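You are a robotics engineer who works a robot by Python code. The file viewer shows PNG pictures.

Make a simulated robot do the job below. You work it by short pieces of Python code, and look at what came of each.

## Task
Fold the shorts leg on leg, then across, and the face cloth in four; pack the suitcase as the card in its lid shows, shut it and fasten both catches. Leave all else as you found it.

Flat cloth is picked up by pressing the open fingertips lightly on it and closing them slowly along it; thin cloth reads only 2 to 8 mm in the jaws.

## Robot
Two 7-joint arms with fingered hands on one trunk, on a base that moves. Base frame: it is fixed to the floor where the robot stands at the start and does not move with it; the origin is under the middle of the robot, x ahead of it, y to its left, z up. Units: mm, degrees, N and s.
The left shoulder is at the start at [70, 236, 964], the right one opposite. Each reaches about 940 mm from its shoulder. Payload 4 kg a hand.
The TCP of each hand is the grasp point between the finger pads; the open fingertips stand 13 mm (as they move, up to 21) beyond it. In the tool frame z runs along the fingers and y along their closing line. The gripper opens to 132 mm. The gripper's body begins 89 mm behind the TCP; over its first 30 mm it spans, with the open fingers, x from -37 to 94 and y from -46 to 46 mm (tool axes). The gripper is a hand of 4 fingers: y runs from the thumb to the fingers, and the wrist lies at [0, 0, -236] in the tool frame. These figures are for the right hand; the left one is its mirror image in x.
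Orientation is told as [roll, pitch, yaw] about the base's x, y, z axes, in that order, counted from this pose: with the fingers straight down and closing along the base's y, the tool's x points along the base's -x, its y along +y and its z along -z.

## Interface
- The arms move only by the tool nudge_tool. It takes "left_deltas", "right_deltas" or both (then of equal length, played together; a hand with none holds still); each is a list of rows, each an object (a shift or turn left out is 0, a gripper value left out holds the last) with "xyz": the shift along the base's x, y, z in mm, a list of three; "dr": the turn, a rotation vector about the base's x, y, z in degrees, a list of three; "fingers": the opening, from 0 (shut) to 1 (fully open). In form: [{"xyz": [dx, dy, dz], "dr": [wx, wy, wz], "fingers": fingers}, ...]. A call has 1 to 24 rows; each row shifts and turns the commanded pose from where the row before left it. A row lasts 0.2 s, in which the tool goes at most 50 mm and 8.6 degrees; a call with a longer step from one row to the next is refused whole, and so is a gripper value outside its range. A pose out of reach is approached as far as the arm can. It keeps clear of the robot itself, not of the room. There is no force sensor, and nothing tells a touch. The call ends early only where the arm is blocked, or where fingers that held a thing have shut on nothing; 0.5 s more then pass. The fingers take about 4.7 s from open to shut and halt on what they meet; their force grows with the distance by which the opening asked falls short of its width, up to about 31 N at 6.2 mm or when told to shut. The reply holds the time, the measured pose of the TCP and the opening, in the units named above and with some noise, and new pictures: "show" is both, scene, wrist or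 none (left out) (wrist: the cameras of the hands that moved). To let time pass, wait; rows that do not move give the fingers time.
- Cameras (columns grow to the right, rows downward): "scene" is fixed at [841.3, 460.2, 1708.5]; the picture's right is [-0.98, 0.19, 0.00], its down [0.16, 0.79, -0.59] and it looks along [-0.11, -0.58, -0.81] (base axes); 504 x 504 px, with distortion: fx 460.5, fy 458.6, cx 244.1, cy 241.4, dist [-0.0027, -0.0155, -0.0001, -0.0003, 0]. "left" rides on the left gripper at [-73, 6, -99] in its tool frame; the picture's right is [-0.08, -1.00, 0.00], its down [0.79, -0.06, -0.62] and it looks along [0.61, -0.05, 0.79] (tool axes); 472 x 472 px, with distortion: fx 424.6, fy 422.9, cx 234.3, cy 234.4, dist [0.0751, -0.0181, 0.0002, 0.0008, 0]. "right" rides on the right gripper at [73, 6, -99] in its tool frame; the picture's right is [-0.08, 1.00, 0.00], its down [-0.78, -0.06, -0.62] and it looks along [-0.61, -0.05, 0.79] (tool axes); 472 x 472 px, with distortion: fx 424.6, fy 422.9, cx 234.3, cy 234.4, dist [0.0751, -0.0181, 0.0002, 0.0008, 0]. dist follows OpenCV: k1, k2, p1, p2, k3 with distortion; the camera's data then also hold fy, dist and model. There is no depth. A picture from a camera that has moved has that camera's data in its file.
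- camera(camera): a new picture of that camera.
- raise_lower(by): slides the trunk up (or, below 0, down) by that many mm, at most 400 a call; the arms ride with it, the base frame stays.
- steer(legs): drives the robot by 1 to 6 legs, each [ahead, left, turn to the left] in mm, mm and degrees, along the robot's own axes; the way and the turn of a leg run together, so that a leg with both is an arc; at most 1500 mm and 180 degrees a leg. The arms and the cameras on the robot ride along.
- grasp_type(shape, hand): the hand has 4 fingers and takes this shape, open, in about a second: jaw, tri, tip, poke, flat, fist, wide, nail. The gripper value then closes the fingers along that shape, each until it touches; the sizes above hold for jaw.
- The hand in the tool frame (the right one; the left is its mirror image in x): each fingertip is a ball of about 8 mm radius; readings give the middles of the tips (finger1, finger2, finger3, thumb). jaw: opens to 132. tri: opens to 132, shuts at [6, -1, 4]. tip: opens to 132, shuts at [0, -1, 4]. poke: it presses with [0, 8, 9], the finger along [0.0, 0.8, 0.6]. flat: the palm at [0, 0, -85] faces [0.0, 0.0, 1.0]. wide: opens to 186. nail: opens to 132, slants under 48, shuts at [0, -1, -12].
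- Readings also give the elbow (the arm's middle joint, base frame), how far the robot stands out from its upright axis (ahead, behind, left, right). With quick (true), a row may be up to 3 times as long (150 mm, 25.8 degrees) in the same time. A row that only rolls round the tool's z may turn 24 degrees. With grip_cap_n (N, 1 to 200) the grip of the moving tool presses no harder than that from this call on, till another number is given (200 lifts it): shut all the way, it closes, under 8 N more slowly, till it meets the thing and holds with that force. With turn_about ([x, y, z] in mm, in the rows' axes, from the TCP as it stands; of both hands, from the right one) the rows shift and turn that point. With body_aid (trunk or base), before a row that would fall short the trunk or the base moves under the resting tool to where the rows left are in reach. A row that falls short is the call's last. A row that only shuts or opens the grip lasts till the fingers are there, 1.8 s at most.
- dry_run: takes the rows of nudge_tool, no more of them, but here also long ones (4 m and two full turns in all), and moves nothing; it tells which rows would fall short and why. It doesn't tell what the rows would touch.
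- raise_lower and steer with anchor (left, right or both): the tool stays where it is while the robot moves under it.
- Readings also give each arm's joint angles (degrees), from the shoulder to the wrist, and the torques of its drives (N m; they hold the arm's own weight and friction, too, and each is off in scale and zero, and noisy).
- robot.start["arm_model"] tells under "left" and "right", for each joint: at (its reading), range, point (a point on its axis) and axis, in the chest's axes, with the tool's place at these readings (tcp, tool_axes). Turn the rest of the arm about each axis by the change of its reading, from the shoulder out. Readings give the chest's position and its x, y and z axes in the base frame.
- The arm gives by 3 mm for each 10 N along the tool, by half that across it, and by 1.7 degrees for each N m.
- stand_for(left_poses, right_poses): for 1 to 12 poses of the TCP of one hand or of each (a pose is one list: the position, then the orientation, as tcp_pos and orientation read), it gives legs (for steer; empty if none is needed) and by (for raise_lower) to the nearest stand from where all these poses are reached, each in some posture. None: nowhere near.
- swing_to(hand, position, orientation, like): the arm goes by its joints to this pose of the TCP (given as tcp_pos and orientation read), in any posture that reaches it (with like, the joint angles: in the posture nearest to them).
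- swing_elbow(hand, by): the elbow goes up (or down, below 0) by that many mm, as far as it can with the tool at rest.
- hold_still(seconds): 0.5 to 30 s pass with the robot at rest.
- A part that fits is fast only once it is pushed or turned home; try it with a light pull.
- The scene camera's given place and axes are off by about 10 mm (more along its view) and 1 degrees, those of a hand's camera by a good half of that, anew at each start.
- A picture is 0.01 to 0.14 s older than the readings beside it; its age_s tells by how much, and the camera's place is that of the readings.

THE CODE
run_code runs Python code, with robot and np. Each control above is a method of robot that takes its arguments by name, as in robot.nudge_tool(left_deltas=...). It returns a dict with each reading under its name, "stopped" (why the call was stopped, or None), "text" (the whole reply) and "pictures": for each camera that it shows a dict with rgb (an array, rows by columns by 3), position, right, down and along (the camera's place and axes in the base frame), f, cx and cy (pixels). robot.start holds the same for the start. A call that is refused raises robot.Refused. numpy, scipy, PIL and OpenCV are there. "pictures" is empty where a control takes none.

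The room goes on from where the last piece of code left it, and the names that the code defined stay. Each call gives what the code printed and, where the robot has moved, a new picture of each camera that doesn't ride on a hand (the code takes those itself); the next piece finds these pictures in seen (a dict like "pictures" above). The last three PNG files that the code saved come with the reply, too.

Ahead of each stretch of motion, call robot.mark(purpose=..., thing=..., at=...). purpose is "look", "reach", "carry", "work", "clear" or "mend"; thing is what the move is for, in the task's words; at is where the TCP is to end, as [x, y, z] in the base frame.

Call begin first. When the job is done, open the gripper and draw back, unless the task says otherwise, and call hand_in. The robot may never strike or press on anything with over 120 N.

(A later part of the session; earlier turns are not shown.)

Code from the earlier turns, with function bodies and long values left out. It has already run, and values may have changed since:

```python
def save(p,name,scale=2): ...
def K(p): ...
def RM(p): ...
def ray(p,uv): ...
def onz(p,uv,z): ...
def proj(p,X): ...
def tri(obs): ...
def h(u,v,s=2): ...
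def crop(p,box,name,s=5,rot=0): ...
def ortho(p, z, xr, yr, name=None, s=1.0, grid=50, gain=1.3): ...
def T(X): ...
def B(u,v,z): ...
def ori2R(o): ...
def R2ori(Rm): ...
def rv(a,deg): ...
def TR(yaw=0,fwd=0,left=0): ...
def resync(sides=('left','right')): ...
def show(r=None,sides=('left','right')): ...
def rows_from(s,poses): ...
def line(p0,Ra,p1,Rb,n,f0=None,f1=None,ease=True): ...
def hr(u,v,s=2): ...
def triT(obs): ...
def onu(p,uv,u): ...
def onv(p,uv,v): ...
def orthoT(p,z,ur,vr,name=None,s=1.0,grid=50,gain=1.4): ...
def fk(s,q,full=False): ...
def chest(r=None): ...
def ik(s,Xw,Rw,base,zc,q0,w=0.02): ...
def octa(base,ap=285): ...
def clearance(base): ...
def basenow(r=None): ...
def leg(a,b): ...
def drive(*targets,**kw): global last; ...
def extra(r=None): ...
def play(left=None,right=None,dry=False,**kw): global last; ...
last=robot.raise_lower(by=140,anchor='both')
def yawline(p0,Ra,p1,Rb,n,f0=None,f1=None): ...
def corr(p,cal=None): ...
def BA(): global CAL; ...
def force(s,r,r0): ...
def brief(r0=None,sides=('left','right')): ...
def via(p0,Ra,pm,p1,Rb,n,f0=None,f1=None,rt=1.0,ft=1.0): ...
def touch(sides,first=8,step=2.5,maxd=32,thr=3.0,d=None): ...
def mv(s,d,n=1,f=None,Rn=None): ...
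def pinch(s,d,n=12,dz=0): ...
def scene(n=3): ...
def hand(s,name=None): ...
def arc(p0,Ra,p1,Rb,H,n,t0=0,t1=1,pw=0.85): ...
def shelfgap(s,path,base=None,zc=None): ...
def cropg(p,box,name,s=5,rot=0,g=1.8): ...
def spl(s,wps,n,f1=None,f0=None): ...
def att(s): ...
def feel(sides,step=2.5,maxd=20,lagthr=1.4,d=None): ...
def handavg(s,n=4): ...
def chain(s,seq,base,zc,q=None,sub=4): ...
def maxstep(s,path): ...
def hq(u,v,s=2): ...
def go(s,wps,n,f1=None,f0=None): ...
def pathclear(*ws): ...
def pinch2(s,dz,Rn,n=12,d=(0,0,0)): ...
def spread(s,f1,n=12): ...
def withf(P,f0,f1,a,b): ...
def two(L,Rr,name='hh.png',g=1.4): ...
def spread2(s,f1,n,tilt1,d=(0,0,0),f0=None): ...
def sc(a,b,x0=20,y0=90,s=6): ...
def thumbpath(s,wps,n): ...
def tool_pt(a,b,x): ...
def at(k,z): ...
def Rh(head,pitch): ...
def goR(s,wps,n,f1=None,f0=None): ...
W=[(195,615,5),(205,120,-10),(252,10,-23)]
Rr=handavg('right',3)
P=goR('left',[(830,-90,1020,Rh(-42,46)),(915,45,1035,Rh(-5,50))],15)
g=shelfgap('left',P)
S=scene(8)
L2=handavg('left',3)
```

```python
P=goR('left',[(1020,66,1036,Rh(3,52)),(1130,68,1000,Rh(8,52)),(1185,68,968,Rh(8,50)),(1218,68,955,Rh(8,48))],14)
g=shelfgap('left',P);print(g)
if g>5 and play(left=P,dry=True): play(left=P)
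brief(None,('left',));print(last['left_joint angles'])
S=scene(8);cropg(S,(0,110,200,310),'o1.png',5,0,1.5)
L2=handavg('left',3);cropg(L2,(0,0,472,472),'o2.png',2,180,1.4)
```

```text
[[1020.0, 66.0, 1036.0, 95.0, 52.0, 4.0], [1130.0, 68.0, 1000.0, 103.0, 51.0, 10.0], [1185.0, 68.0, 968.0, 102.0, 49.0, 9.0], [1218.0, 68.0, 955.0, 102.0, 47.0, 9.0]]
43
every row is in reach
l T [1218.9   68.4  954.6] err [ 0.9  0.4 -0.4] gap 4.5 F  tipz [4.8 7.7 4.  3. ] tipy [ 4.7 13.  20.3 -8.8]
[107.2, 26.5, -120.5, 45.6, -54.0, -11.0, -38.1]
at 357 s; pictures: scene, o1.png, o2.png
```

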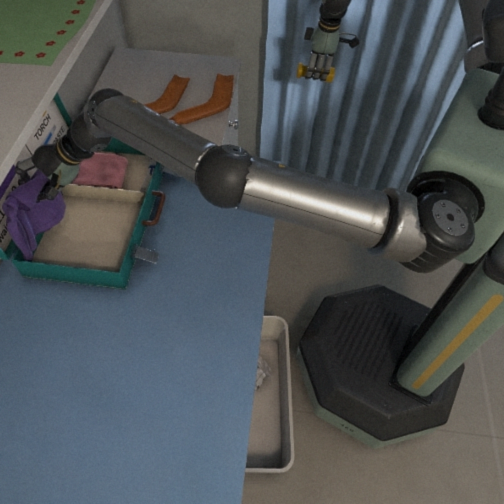

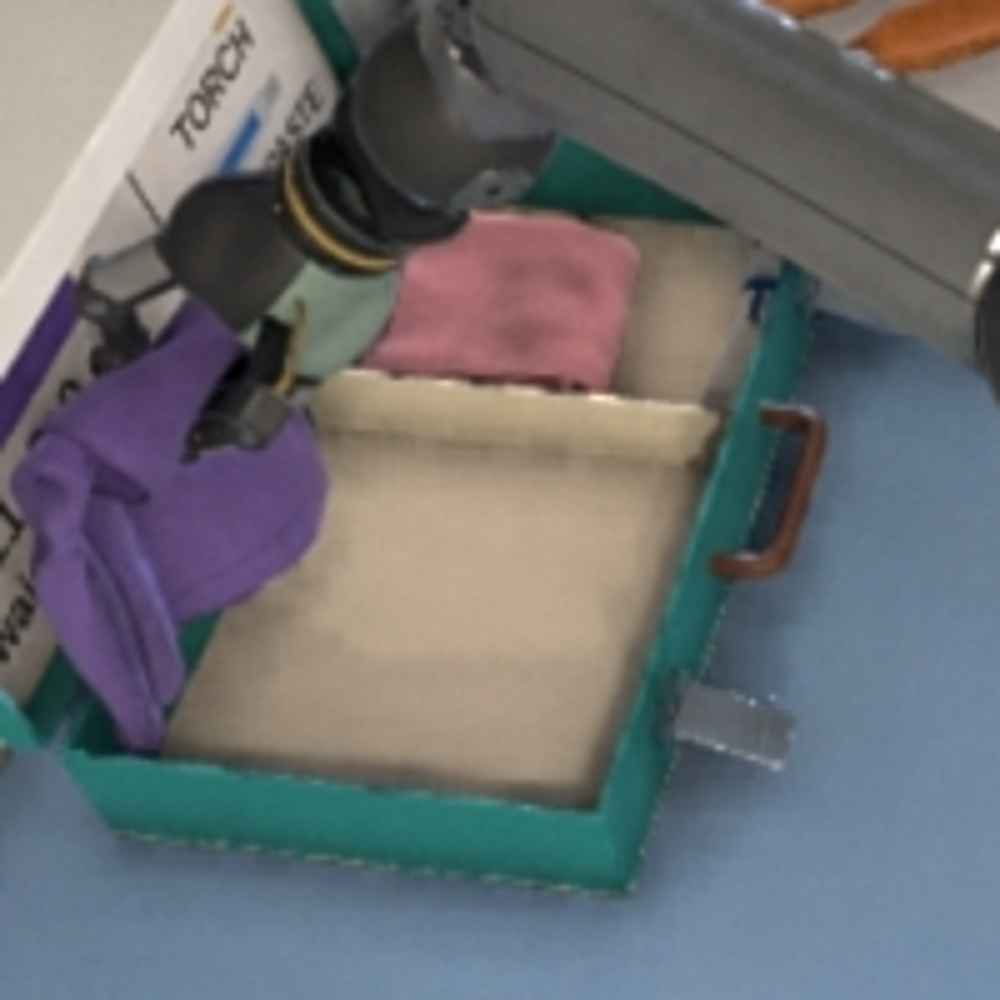

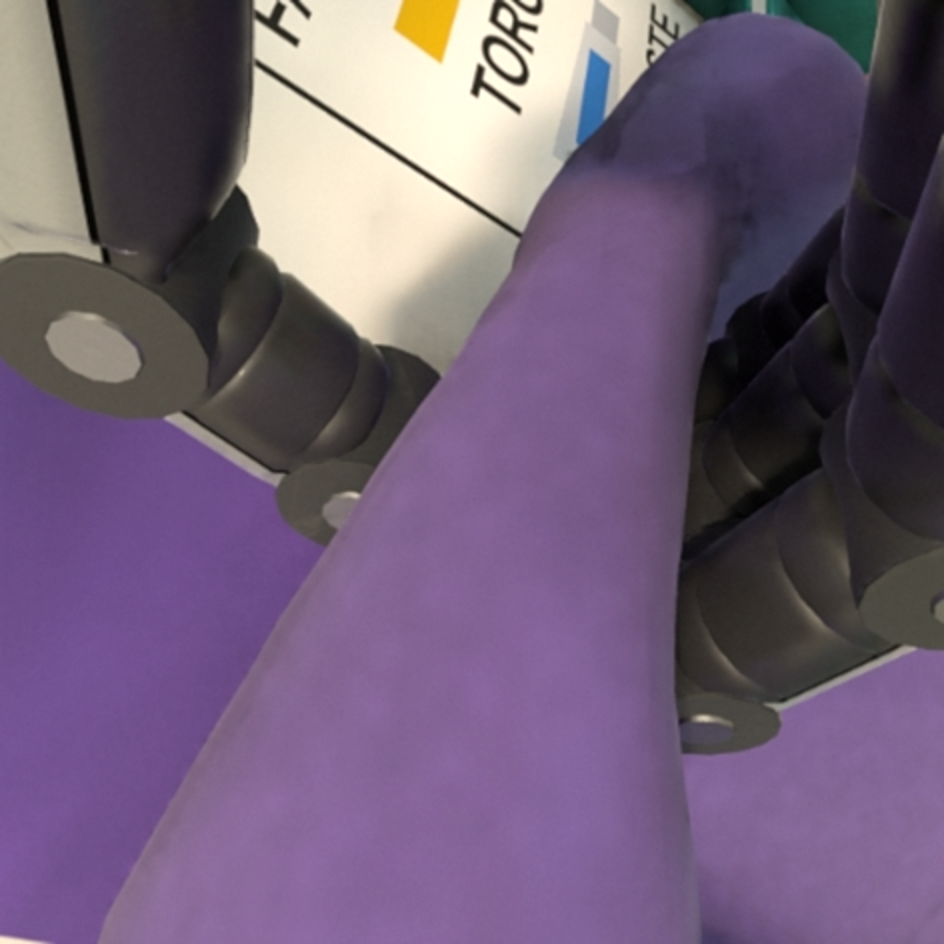

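```python
for nm,uv in (('hem left',(145,745)),('hem right',(325,480)),('hem mid',(240,598)),('hem r2',(295,408))):
    print(nm,[T(onv(S,sc(*uv,0,110,5),v)) for v in (-20,10,50,100,150)])
P=goR('left',[(1208,68,940,Rh(13,50)),(1168,67,908,Rh(9,48)),(1128,66,864,Rh(3,42)),(1097,66,828,Rh(0,35))],15)
g=shelfgap('left',P);print(g)
if g>5 and play(left=P,dry=True): play(left=P)
brief(None,('left',))
S=scene(8);cropg(S,(0,110,200,310),'o1.png',5,0,1.5)
L2=handavg('left',3);cropg(L2,(0,0,472,472),'o2.png',2,180,1.4)
orthoT(S,805,(960,1340),(-120,260),'o3.png',2.6,20,1.6)
```

```text
hem left [array([1439.9,  -20. ,  494.2]), array([1407.2,   10. ,  544.8]), array([1363.6,   50. ,  612.3]), array([1309.1,  100. ,  696.7]), array([1254.5,  150. ,  781.1])]
hem right [array([1226.9,  -20. ,  785.9]), array([1203.1,   10. ,  824.3]), array([1171.4,   50. ,  875.5]), array([1131.8,  100. ,  939.5]), array([1092.1,  150. , 1003.5])]
hem mid [array([1314.9,  -20. ,  669. ]), array([1287.4,   10. ,  712.3]), array([1250.8,   50. ,  770. ]), array([1205. ,  100. ,  842.2]), array([1159.2,  150. ,  914.4])]
hem r2 [array([1224.6,  -20. ,  841.9]), array([1200.9,   10. ,  877.9]), array([1169.3,   50. ,  926. ]), array([1129.8,  100. ,  986.1]), array([1090.3,  150. , 1046.2])]
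[[1208.0, 68.0, 940.0, 110.0, 48.0, 15.0], [1168.0, 67.0, 908.0, 103.0, 47.0, 10.0], [1128.0, 66.0, 864.0, 94.0, 42.0, 3.0], [1097.0, 66.0, 828.0, 90.0, 35.0, -0.0]]
43
every row is in reach
l T [1097.8   67.1  827.4] err [ 0.8  1.1 -0.6] gap 4.5 F  tipz [5.2 7.7 4.  3.3] tipy [ 4.6 13.  20.3 -7.8]
at 360 s; pictures: scene, o1.png, o2.png, o3.png
```

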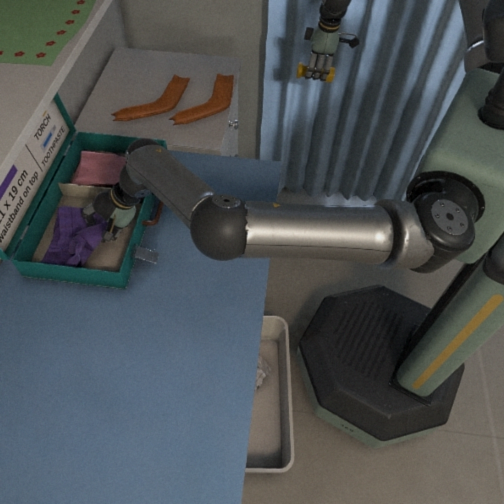

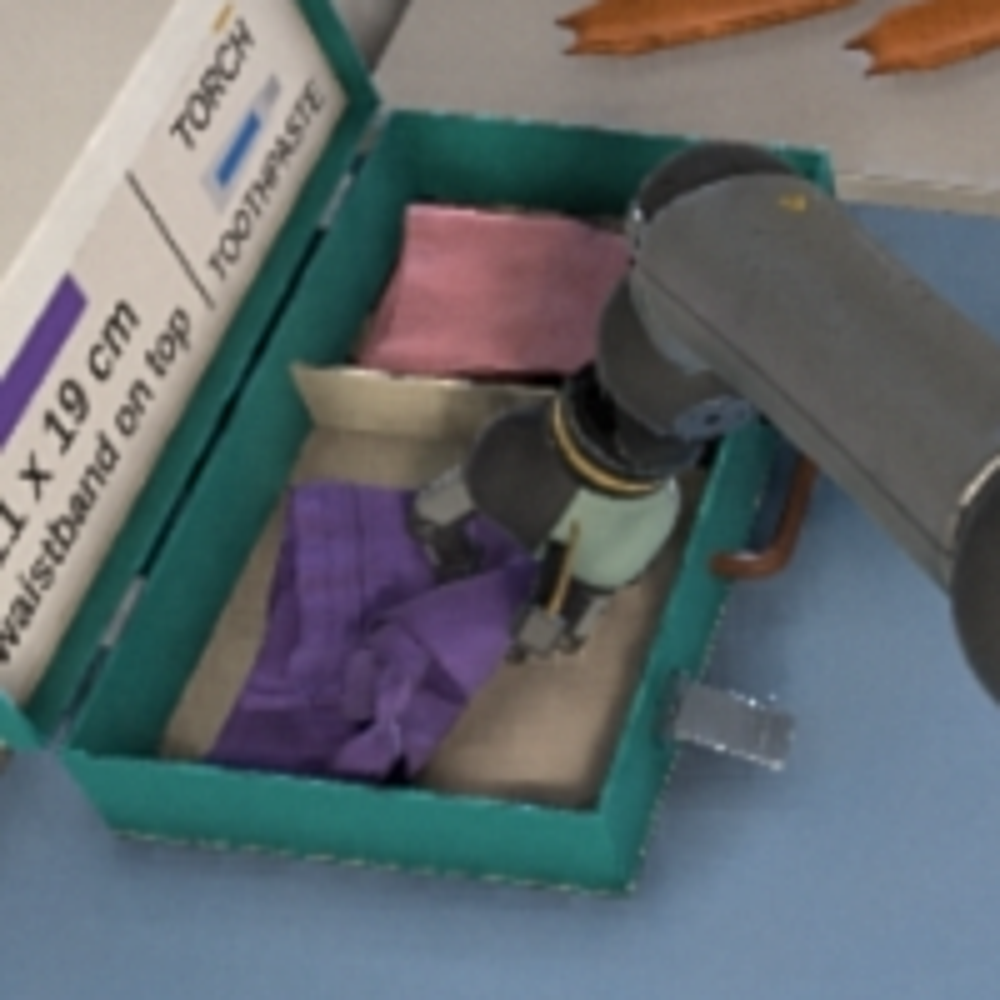

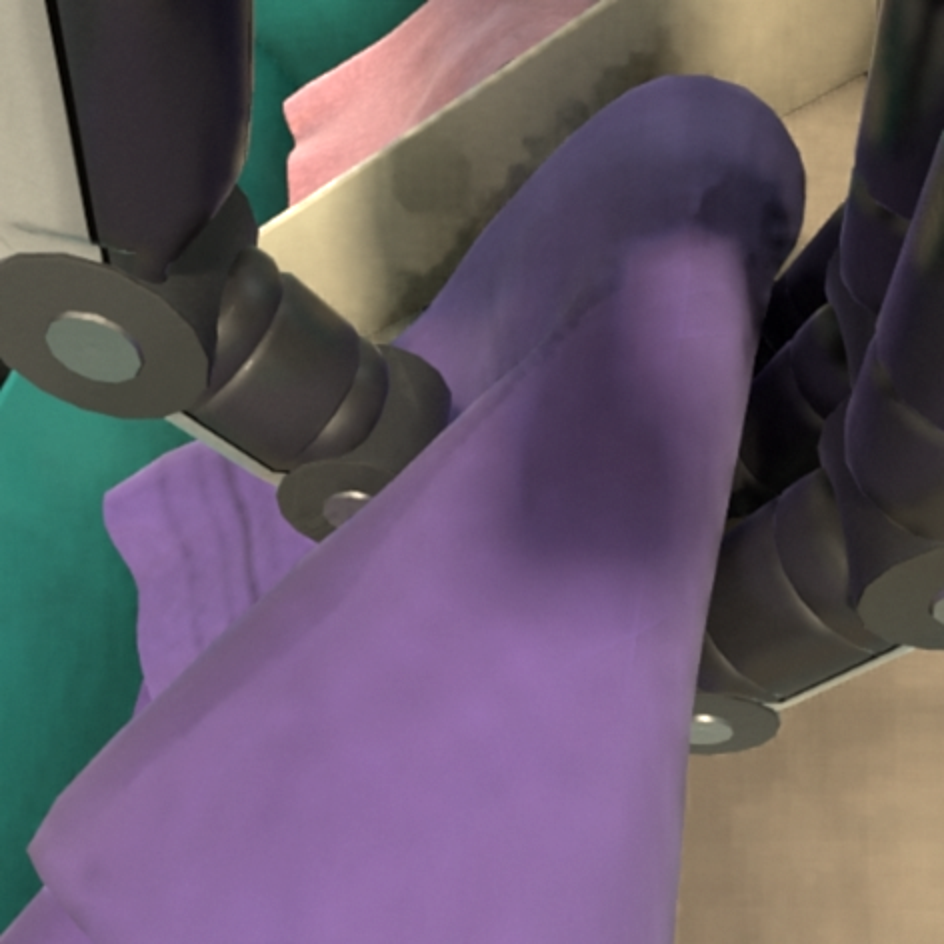

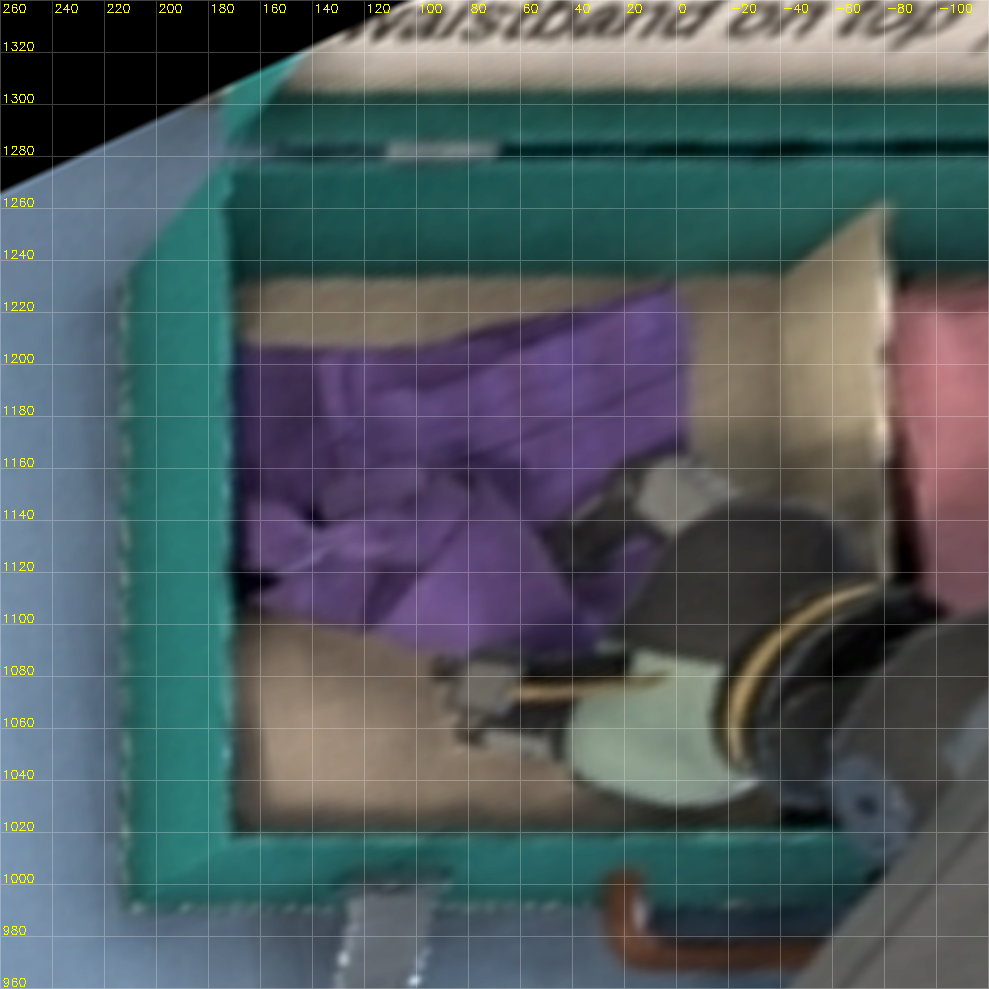

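```python
P=go('left',[(1094,54,821,90,32,0)],3)
play(left=P)
robot.mark(purpose='clear',thing='shorts',at=list(B(1087,54,818)))
P=go('left',[(1087,54,818,90,22,0)],7,f1=0.32,f0=0.05);P+=[P[-1]]*2
play(left=P)
brief(None,('left',))
S=scene(8);cropg(S,(0,150,180,310),'o1.png',6,0,1.6)
L2=handavg('left',3);cropg(L2,(0,0,472,472),'o2.png',2,180,1.4)
```

```text
l T [1088.2   54.7  817.6] err [ 1.2  0.7 -0.4] gap 40.5 F  tipz [6.5 5.4 5.9 4.6] tipy [ 29.2  28.3  28.8 -30.6]
at 363 s; pictures: scene, o1.png, o2.png
```

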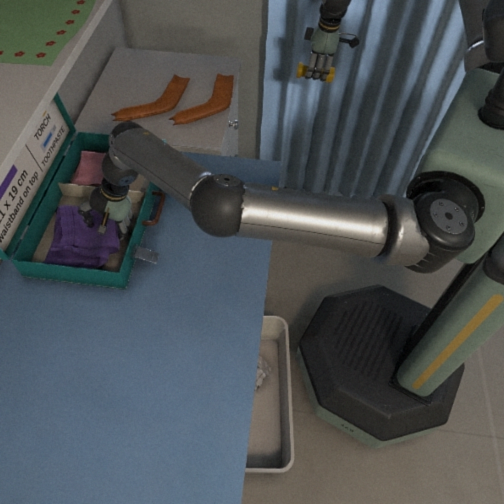

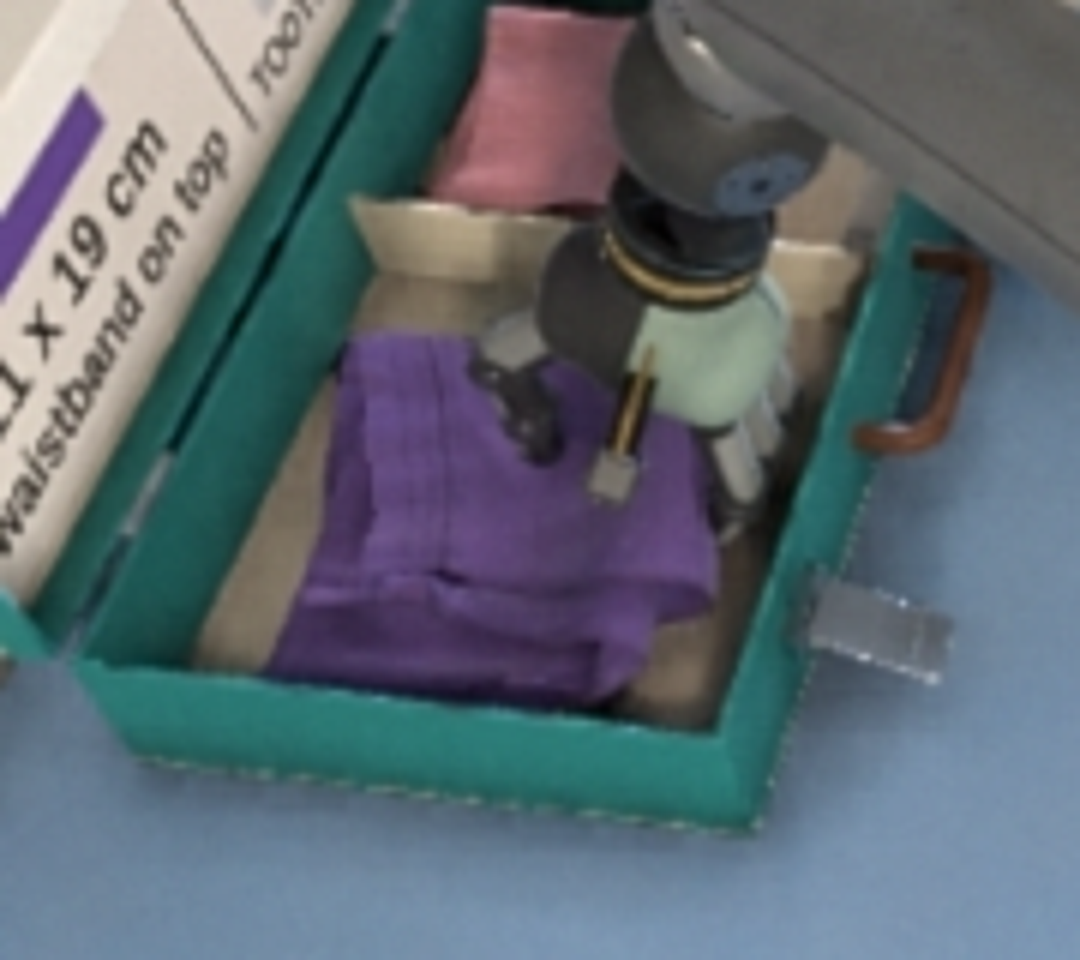

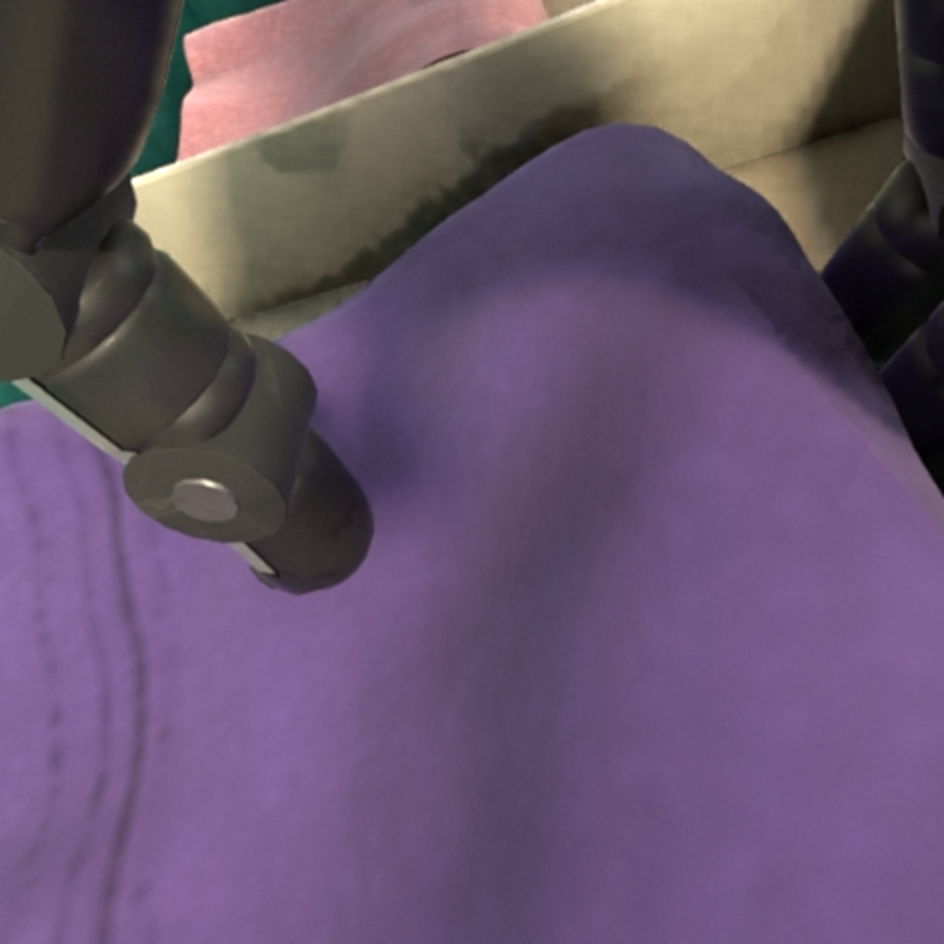

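```python
robot.mark(purpose='clear',thing='shorts',at=list(B(1030,70,925)))
P=go('left',[(1079,54,825,90,8,0),(1071,54,848,90,5,0),(1050,56,874,90,6,0),(1032,70,920,90,14,0)],12,f1=0.36,f0=0.32)
g=shelfgap('left',P);print(g)
if g>5 and play(left=P,dry=True): play(left=P)
brief(None,('left',))
S=scene(8);cropg(S,(0,150,180,310),'o1.png',6,0,1.6)
L2=handavg('left',3);cropg(L2,(0,0,472,472),'o2.png',2,180,1.4)
orthoT(S,805,(960,1340),(-120,260),'o3.png',2.6,20,1.6)
```

```text
27
every row is in reach
l T [1033.   70.  919.] err [ 1.  0. -1.] gap 45.8 F  tipz [6.4 5.3 6.1 4.6] tipy [ 31.   31.5  31.4 -33.1]
at 366 s; pictures: scene, o1.png, o2.png, o3.png
```

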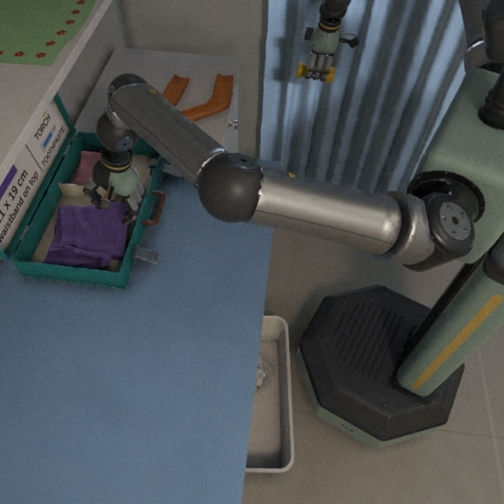

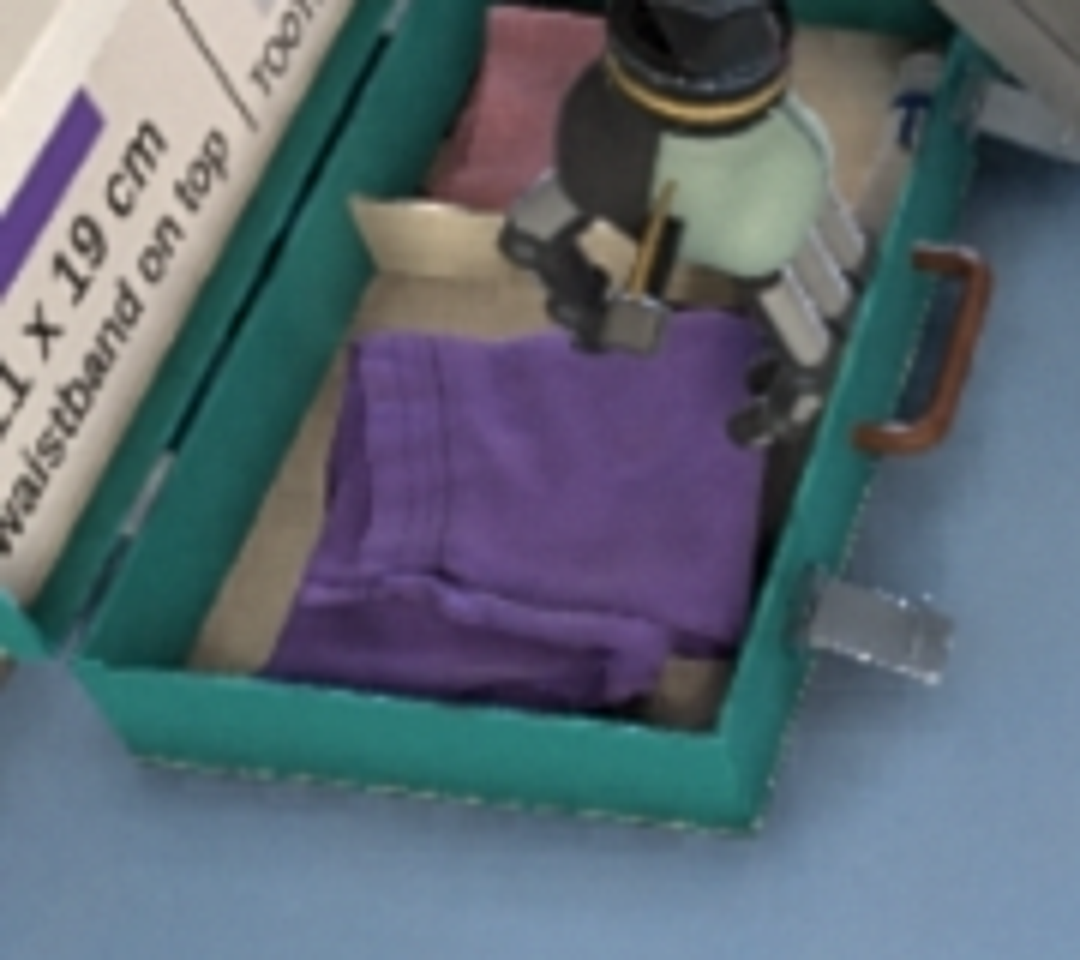

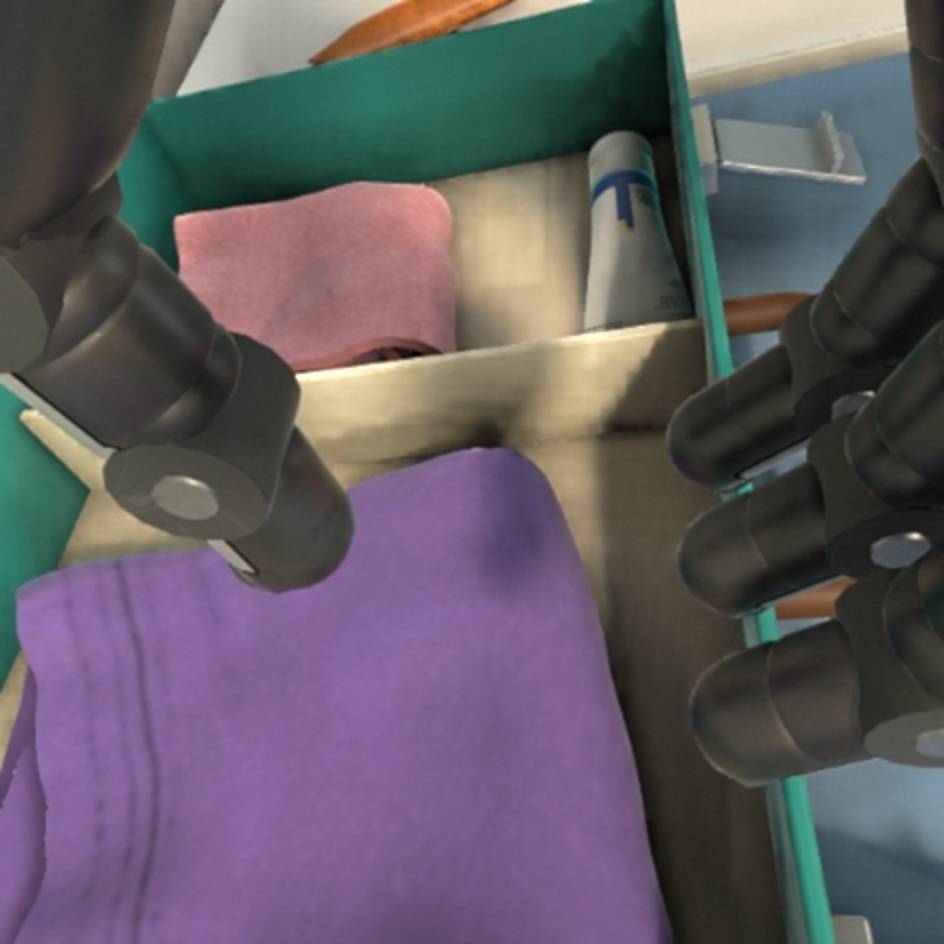

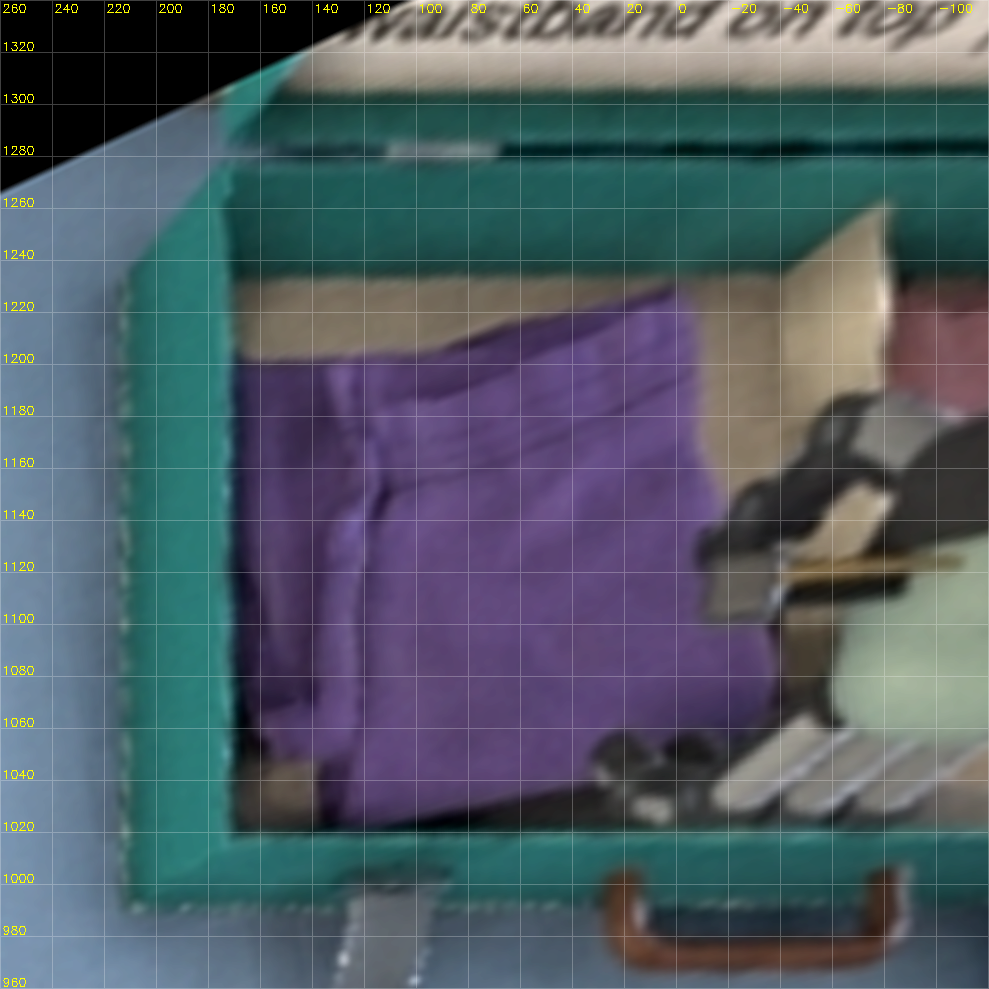

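```python
robot.mark(purpose='clear',thing='shorts',at=list(B(985,190,970)))
P=go('left',[(985,190,970,88,26,0)],7,f1=0.62,f0=0.36)
g=shelfgap('left',P);print(g)
if g>5 and play(left=P,dry=True): play(left=P)
S=scene(8);L2=handavg('left',4);cropg(L2,(0,0,472,472),'o2.png',2,180,1.3)
orthoT(L2,805,(960,1300),(-260,240),'o3.png',2.4,20,1.5)
cropg(S,(0,110,200,310),'o1.png',5,0,1.5)
```

```text
34
every row is in reach
at 369 s; pictures: scene, o2.png, o3.png, o1.png
```

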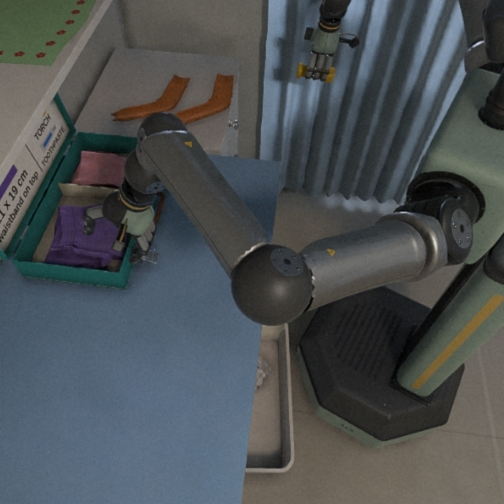

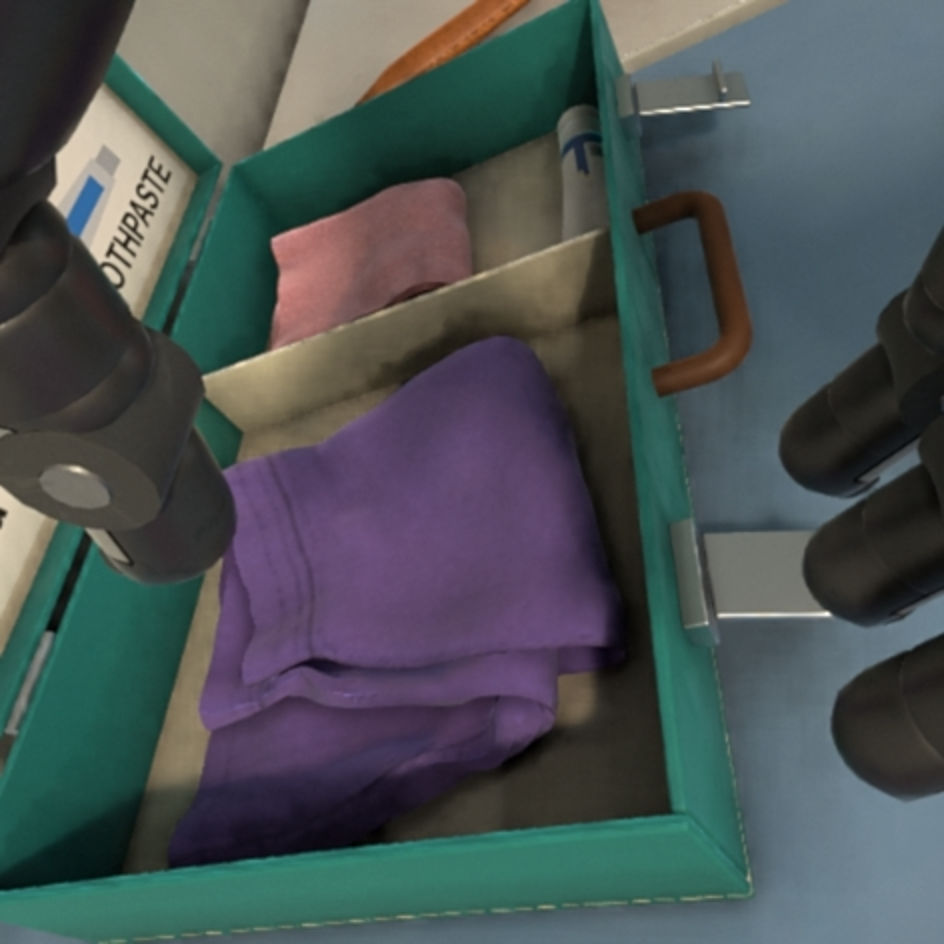

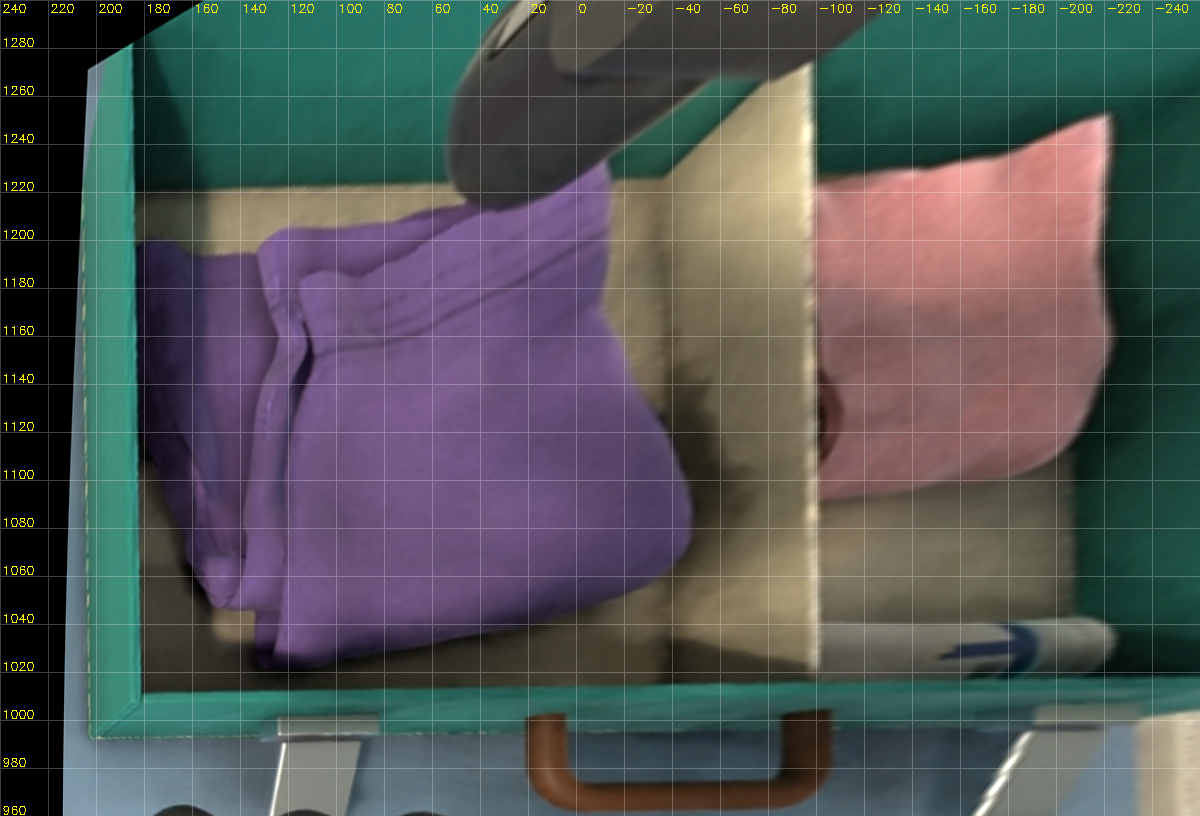

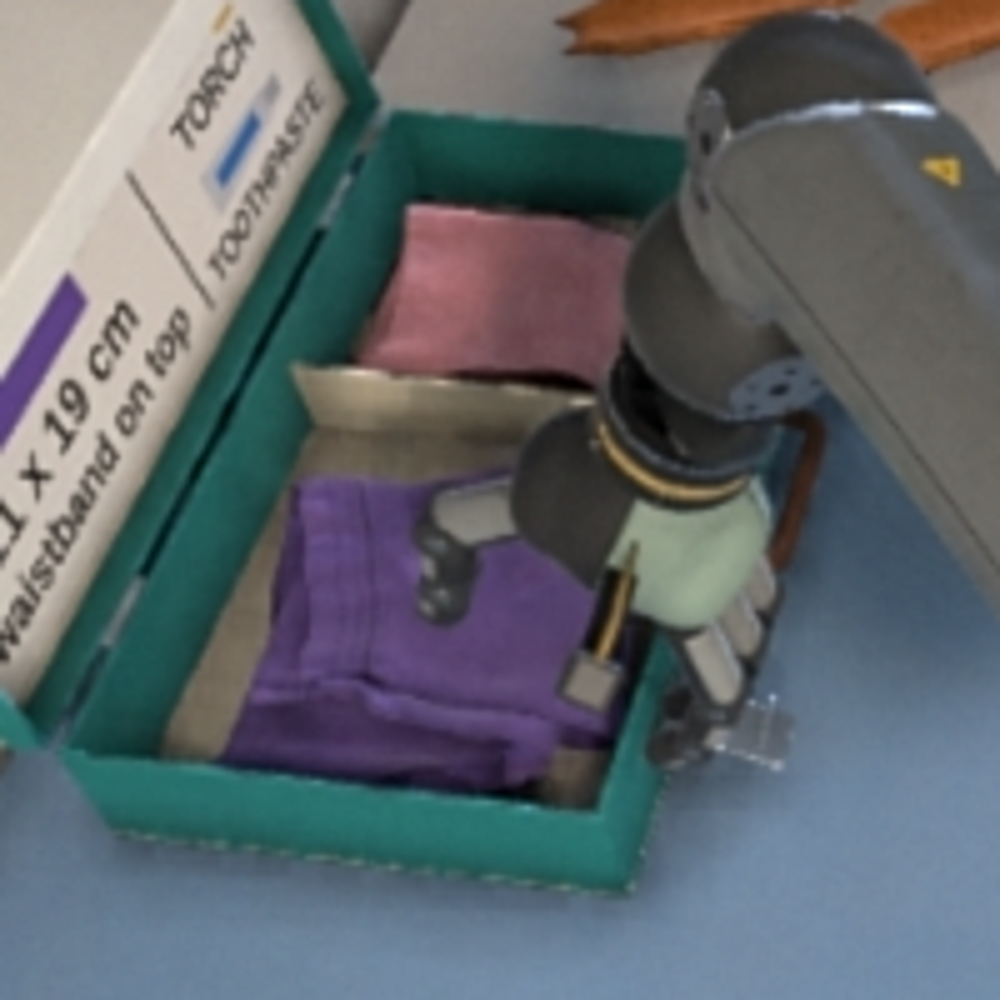

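```python
robot.mark(purpose='carry',thing='torch',at=list(B(1073,-146,808)))
for W in ([(278,-165,41)],[(245,-70,5),(278,-165,41)]): print(pathclear(basenow(),*W))
base=(276,-170,41)
print(clearance(base))
chain('right',[(950,-110,895,66,5,3),(1060,-146,885,90,5,0),(1073,-146,808,90,-5,0),(1073,-146,890,90,10,0),(1150,-110,1020,90,60,0),(1290,-100,1088,90,80,0),(1125,-100,1060,90,85,0),(1040,-100,970,90,75,0),(1005,-100,875,90,55,0)],base,1103,q=[130,40,-135,90,-75,25,0])
```

```text
[14]
[19, 17]
(22, array([590., -74.]))
   [ 950. -110.  895.   66.    5.    3.] [ 136.2   49.8 -141.6   97.9  -69.1   21.4   15.6] 208.8 [ 785.  -374.7 1259.6]
   [1060. -146.  885.   90.    5.    0.] [ 125.8   43.  -145.    69.1  -69.5   29.4  -28.7] 0 [ 802.2 -321.5 1238.8]
   [1073. -146.  808.   90.   -5.    0.] [ 106.6   34.5 -145.    43.2  -70.8   45.6  -41.2] 0 [ 820.4 -250.1 1164.5]
   [1073. -146.  890.   90.   10.    0.] [ 124.9   46.2 -139.    71.   -71.5   20.6  -28.8] 0 [ 804.4 -336.2 1230.8]
   [1150. -110. 1020.   90.   60.    0.] [ 136.    48.4 -142.3   94.3  -60.5  -31.3  -13.1] 0 [ 785.  -367.  1262.9]
   [1290. -100. 1088.   90.   80.    0.] [ 124.6   42.5 -145.    68.   -33.   -37.5  -31.7] 0 [ 803.9 -316.9 1235.4]
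   [1125. -100. 1060.   90.   85.    0.] [ 127.9   51.3 -134.8  105.   -67.7  -66.5   -3.4] 0 [ 799.7 -368.  1230.5]
   [1040. -100.  970.   90.   75.    0.] [ 129.    40.6 -145.   117.4  -82.   -55.5   29.2] 10.5 [ 794.  -313.4 1257.6]
   [1005. -100.  875.   90.   55.    0.] [ 124.5   42.5 -142.4  117.6  -74.4  -41.8   23.5] 3.9 [ 803.7 -315.8 1236. ]
at 369 s; pictures: none, as the robot has not moved
```

```python
drive((243,-70,5),(275,-172,39))
print(att('right'),att('left'))
P=go('right',[(1010,-135,890,82,6,0),(1060,-146,878,90,2,0),(1072,-146,850,90,-3,0)],9)
g=shelfgap('right',P);print(g)
if g>5 and play(right=P,dry=True): play(right=P)
brief(None,('right',));print(last['right_joint angles'])
S=scene(8);Rr=handavg('right',3)
cropg(Rr,(0,0,472,472),'o2.png',2,180,1.3)
cropg(S,(40,100,200,230),'o1.png',7,0,1.3)
```

```text
[[1.2237407253602874, -74.31503362509396, 28.3], [-8.666590362319395, -108.13986668619627, 34.0]] -> [ 275.8 -166.7   39.2] (18, array([590., -74.])) None
(np.float64(944.4411412856421), np.float64(-118.75933919938205), np.float64(895.0), np.float64(64.82939551294916), np.float64(7.209579813638556), np.float64(3.1349960731743303)) (np.float64(453.01217125792124), np.float64(565.9024586376912), np.float64(969.2), np.float64(152.82433564122172), np.float64(11.706510080080578), np.float64(23.397340175199446))
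27
every row is in reach
r T [1072.6 -146.7  849.4] err [ 0.6 -0.7 -0.6] gap 27.4 F  tipz [4.6 4.8 4.6 2.8] tipy [ 23.   22.   23.5 -17.9]
[113.3, 34.1, -145.1, 48.7, -72.4, 43.3, -39.9]
at 374 s; pictures: scene, o2.png, o1.png
```

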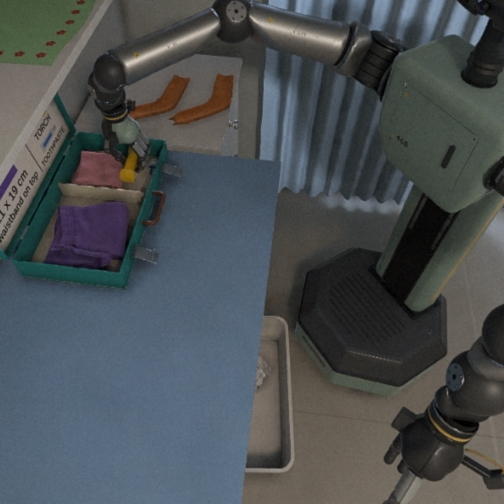

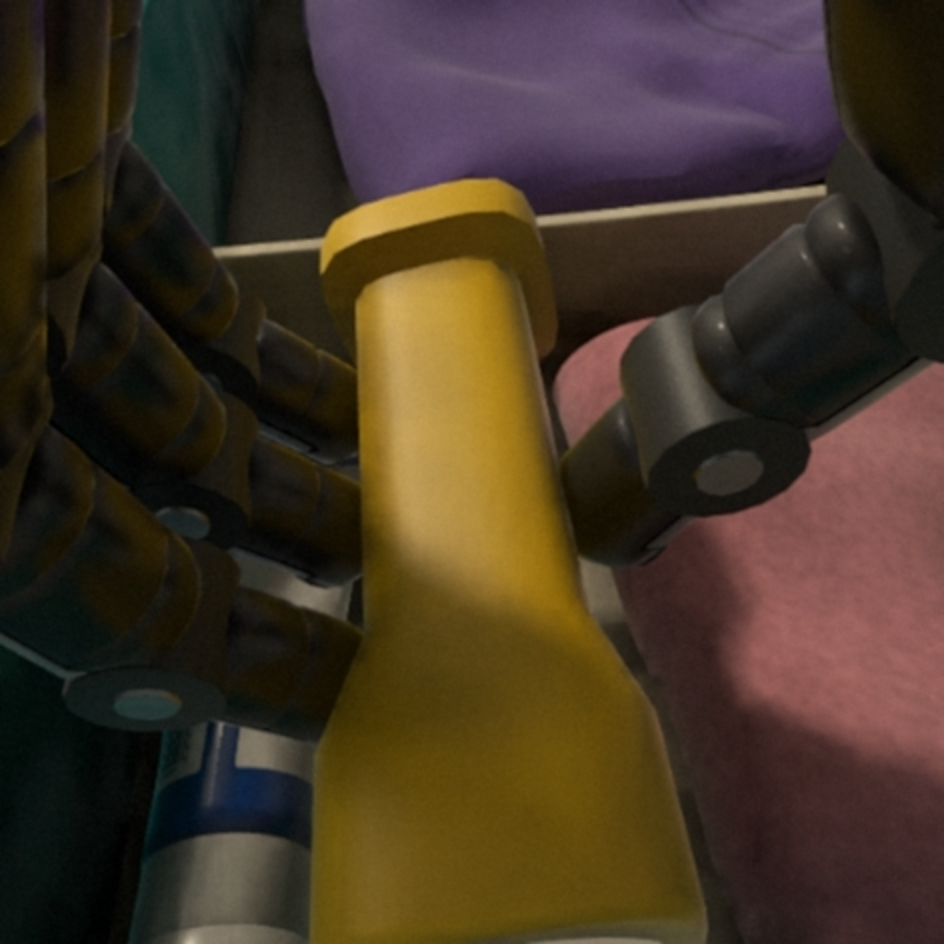

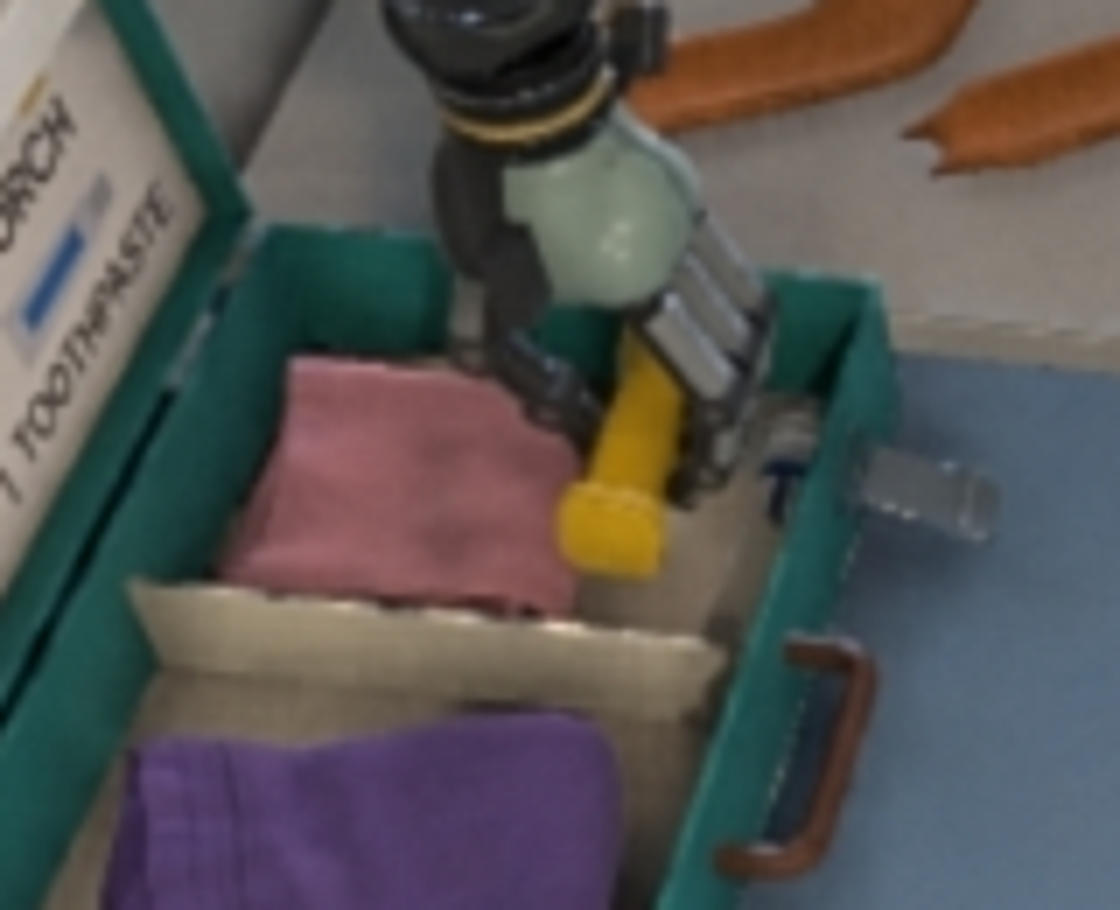

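```python
P=go('right',[(1074,-146,815,90,-5,0)],5)
if play(right=P,dry=True): play(right=P)
r0=feel(('right',),2.5,12.5,0.9)
brief(r0,('right',))
Rr=handavg('right',3);cropg(Rr,(0,0,472,472),'o2.png',2,180,1.5)
```

```text
every row is in reach
r cmd [1074.  -146.   812.5] lag 0.7 F [ 0.4  0.9 -0.5]
r cmd [1074. -146.  810.] lag 0.8 F [-0.8 -0.6  1.8]
r cmd [1074.  -146.   807.5] lag 2.9 F [1.  0.6 3.7]
r T [1074.7 -146.   809.3] err [ 0.7 -0.   1.8] gap 27.4 F [1.  0.6 3.7] tipz [5.2 4.8 5.5 1.8] tipy [ 22.3  22.   20.9 -18.9]
at 377 s; pictures: scene, o2.png
```

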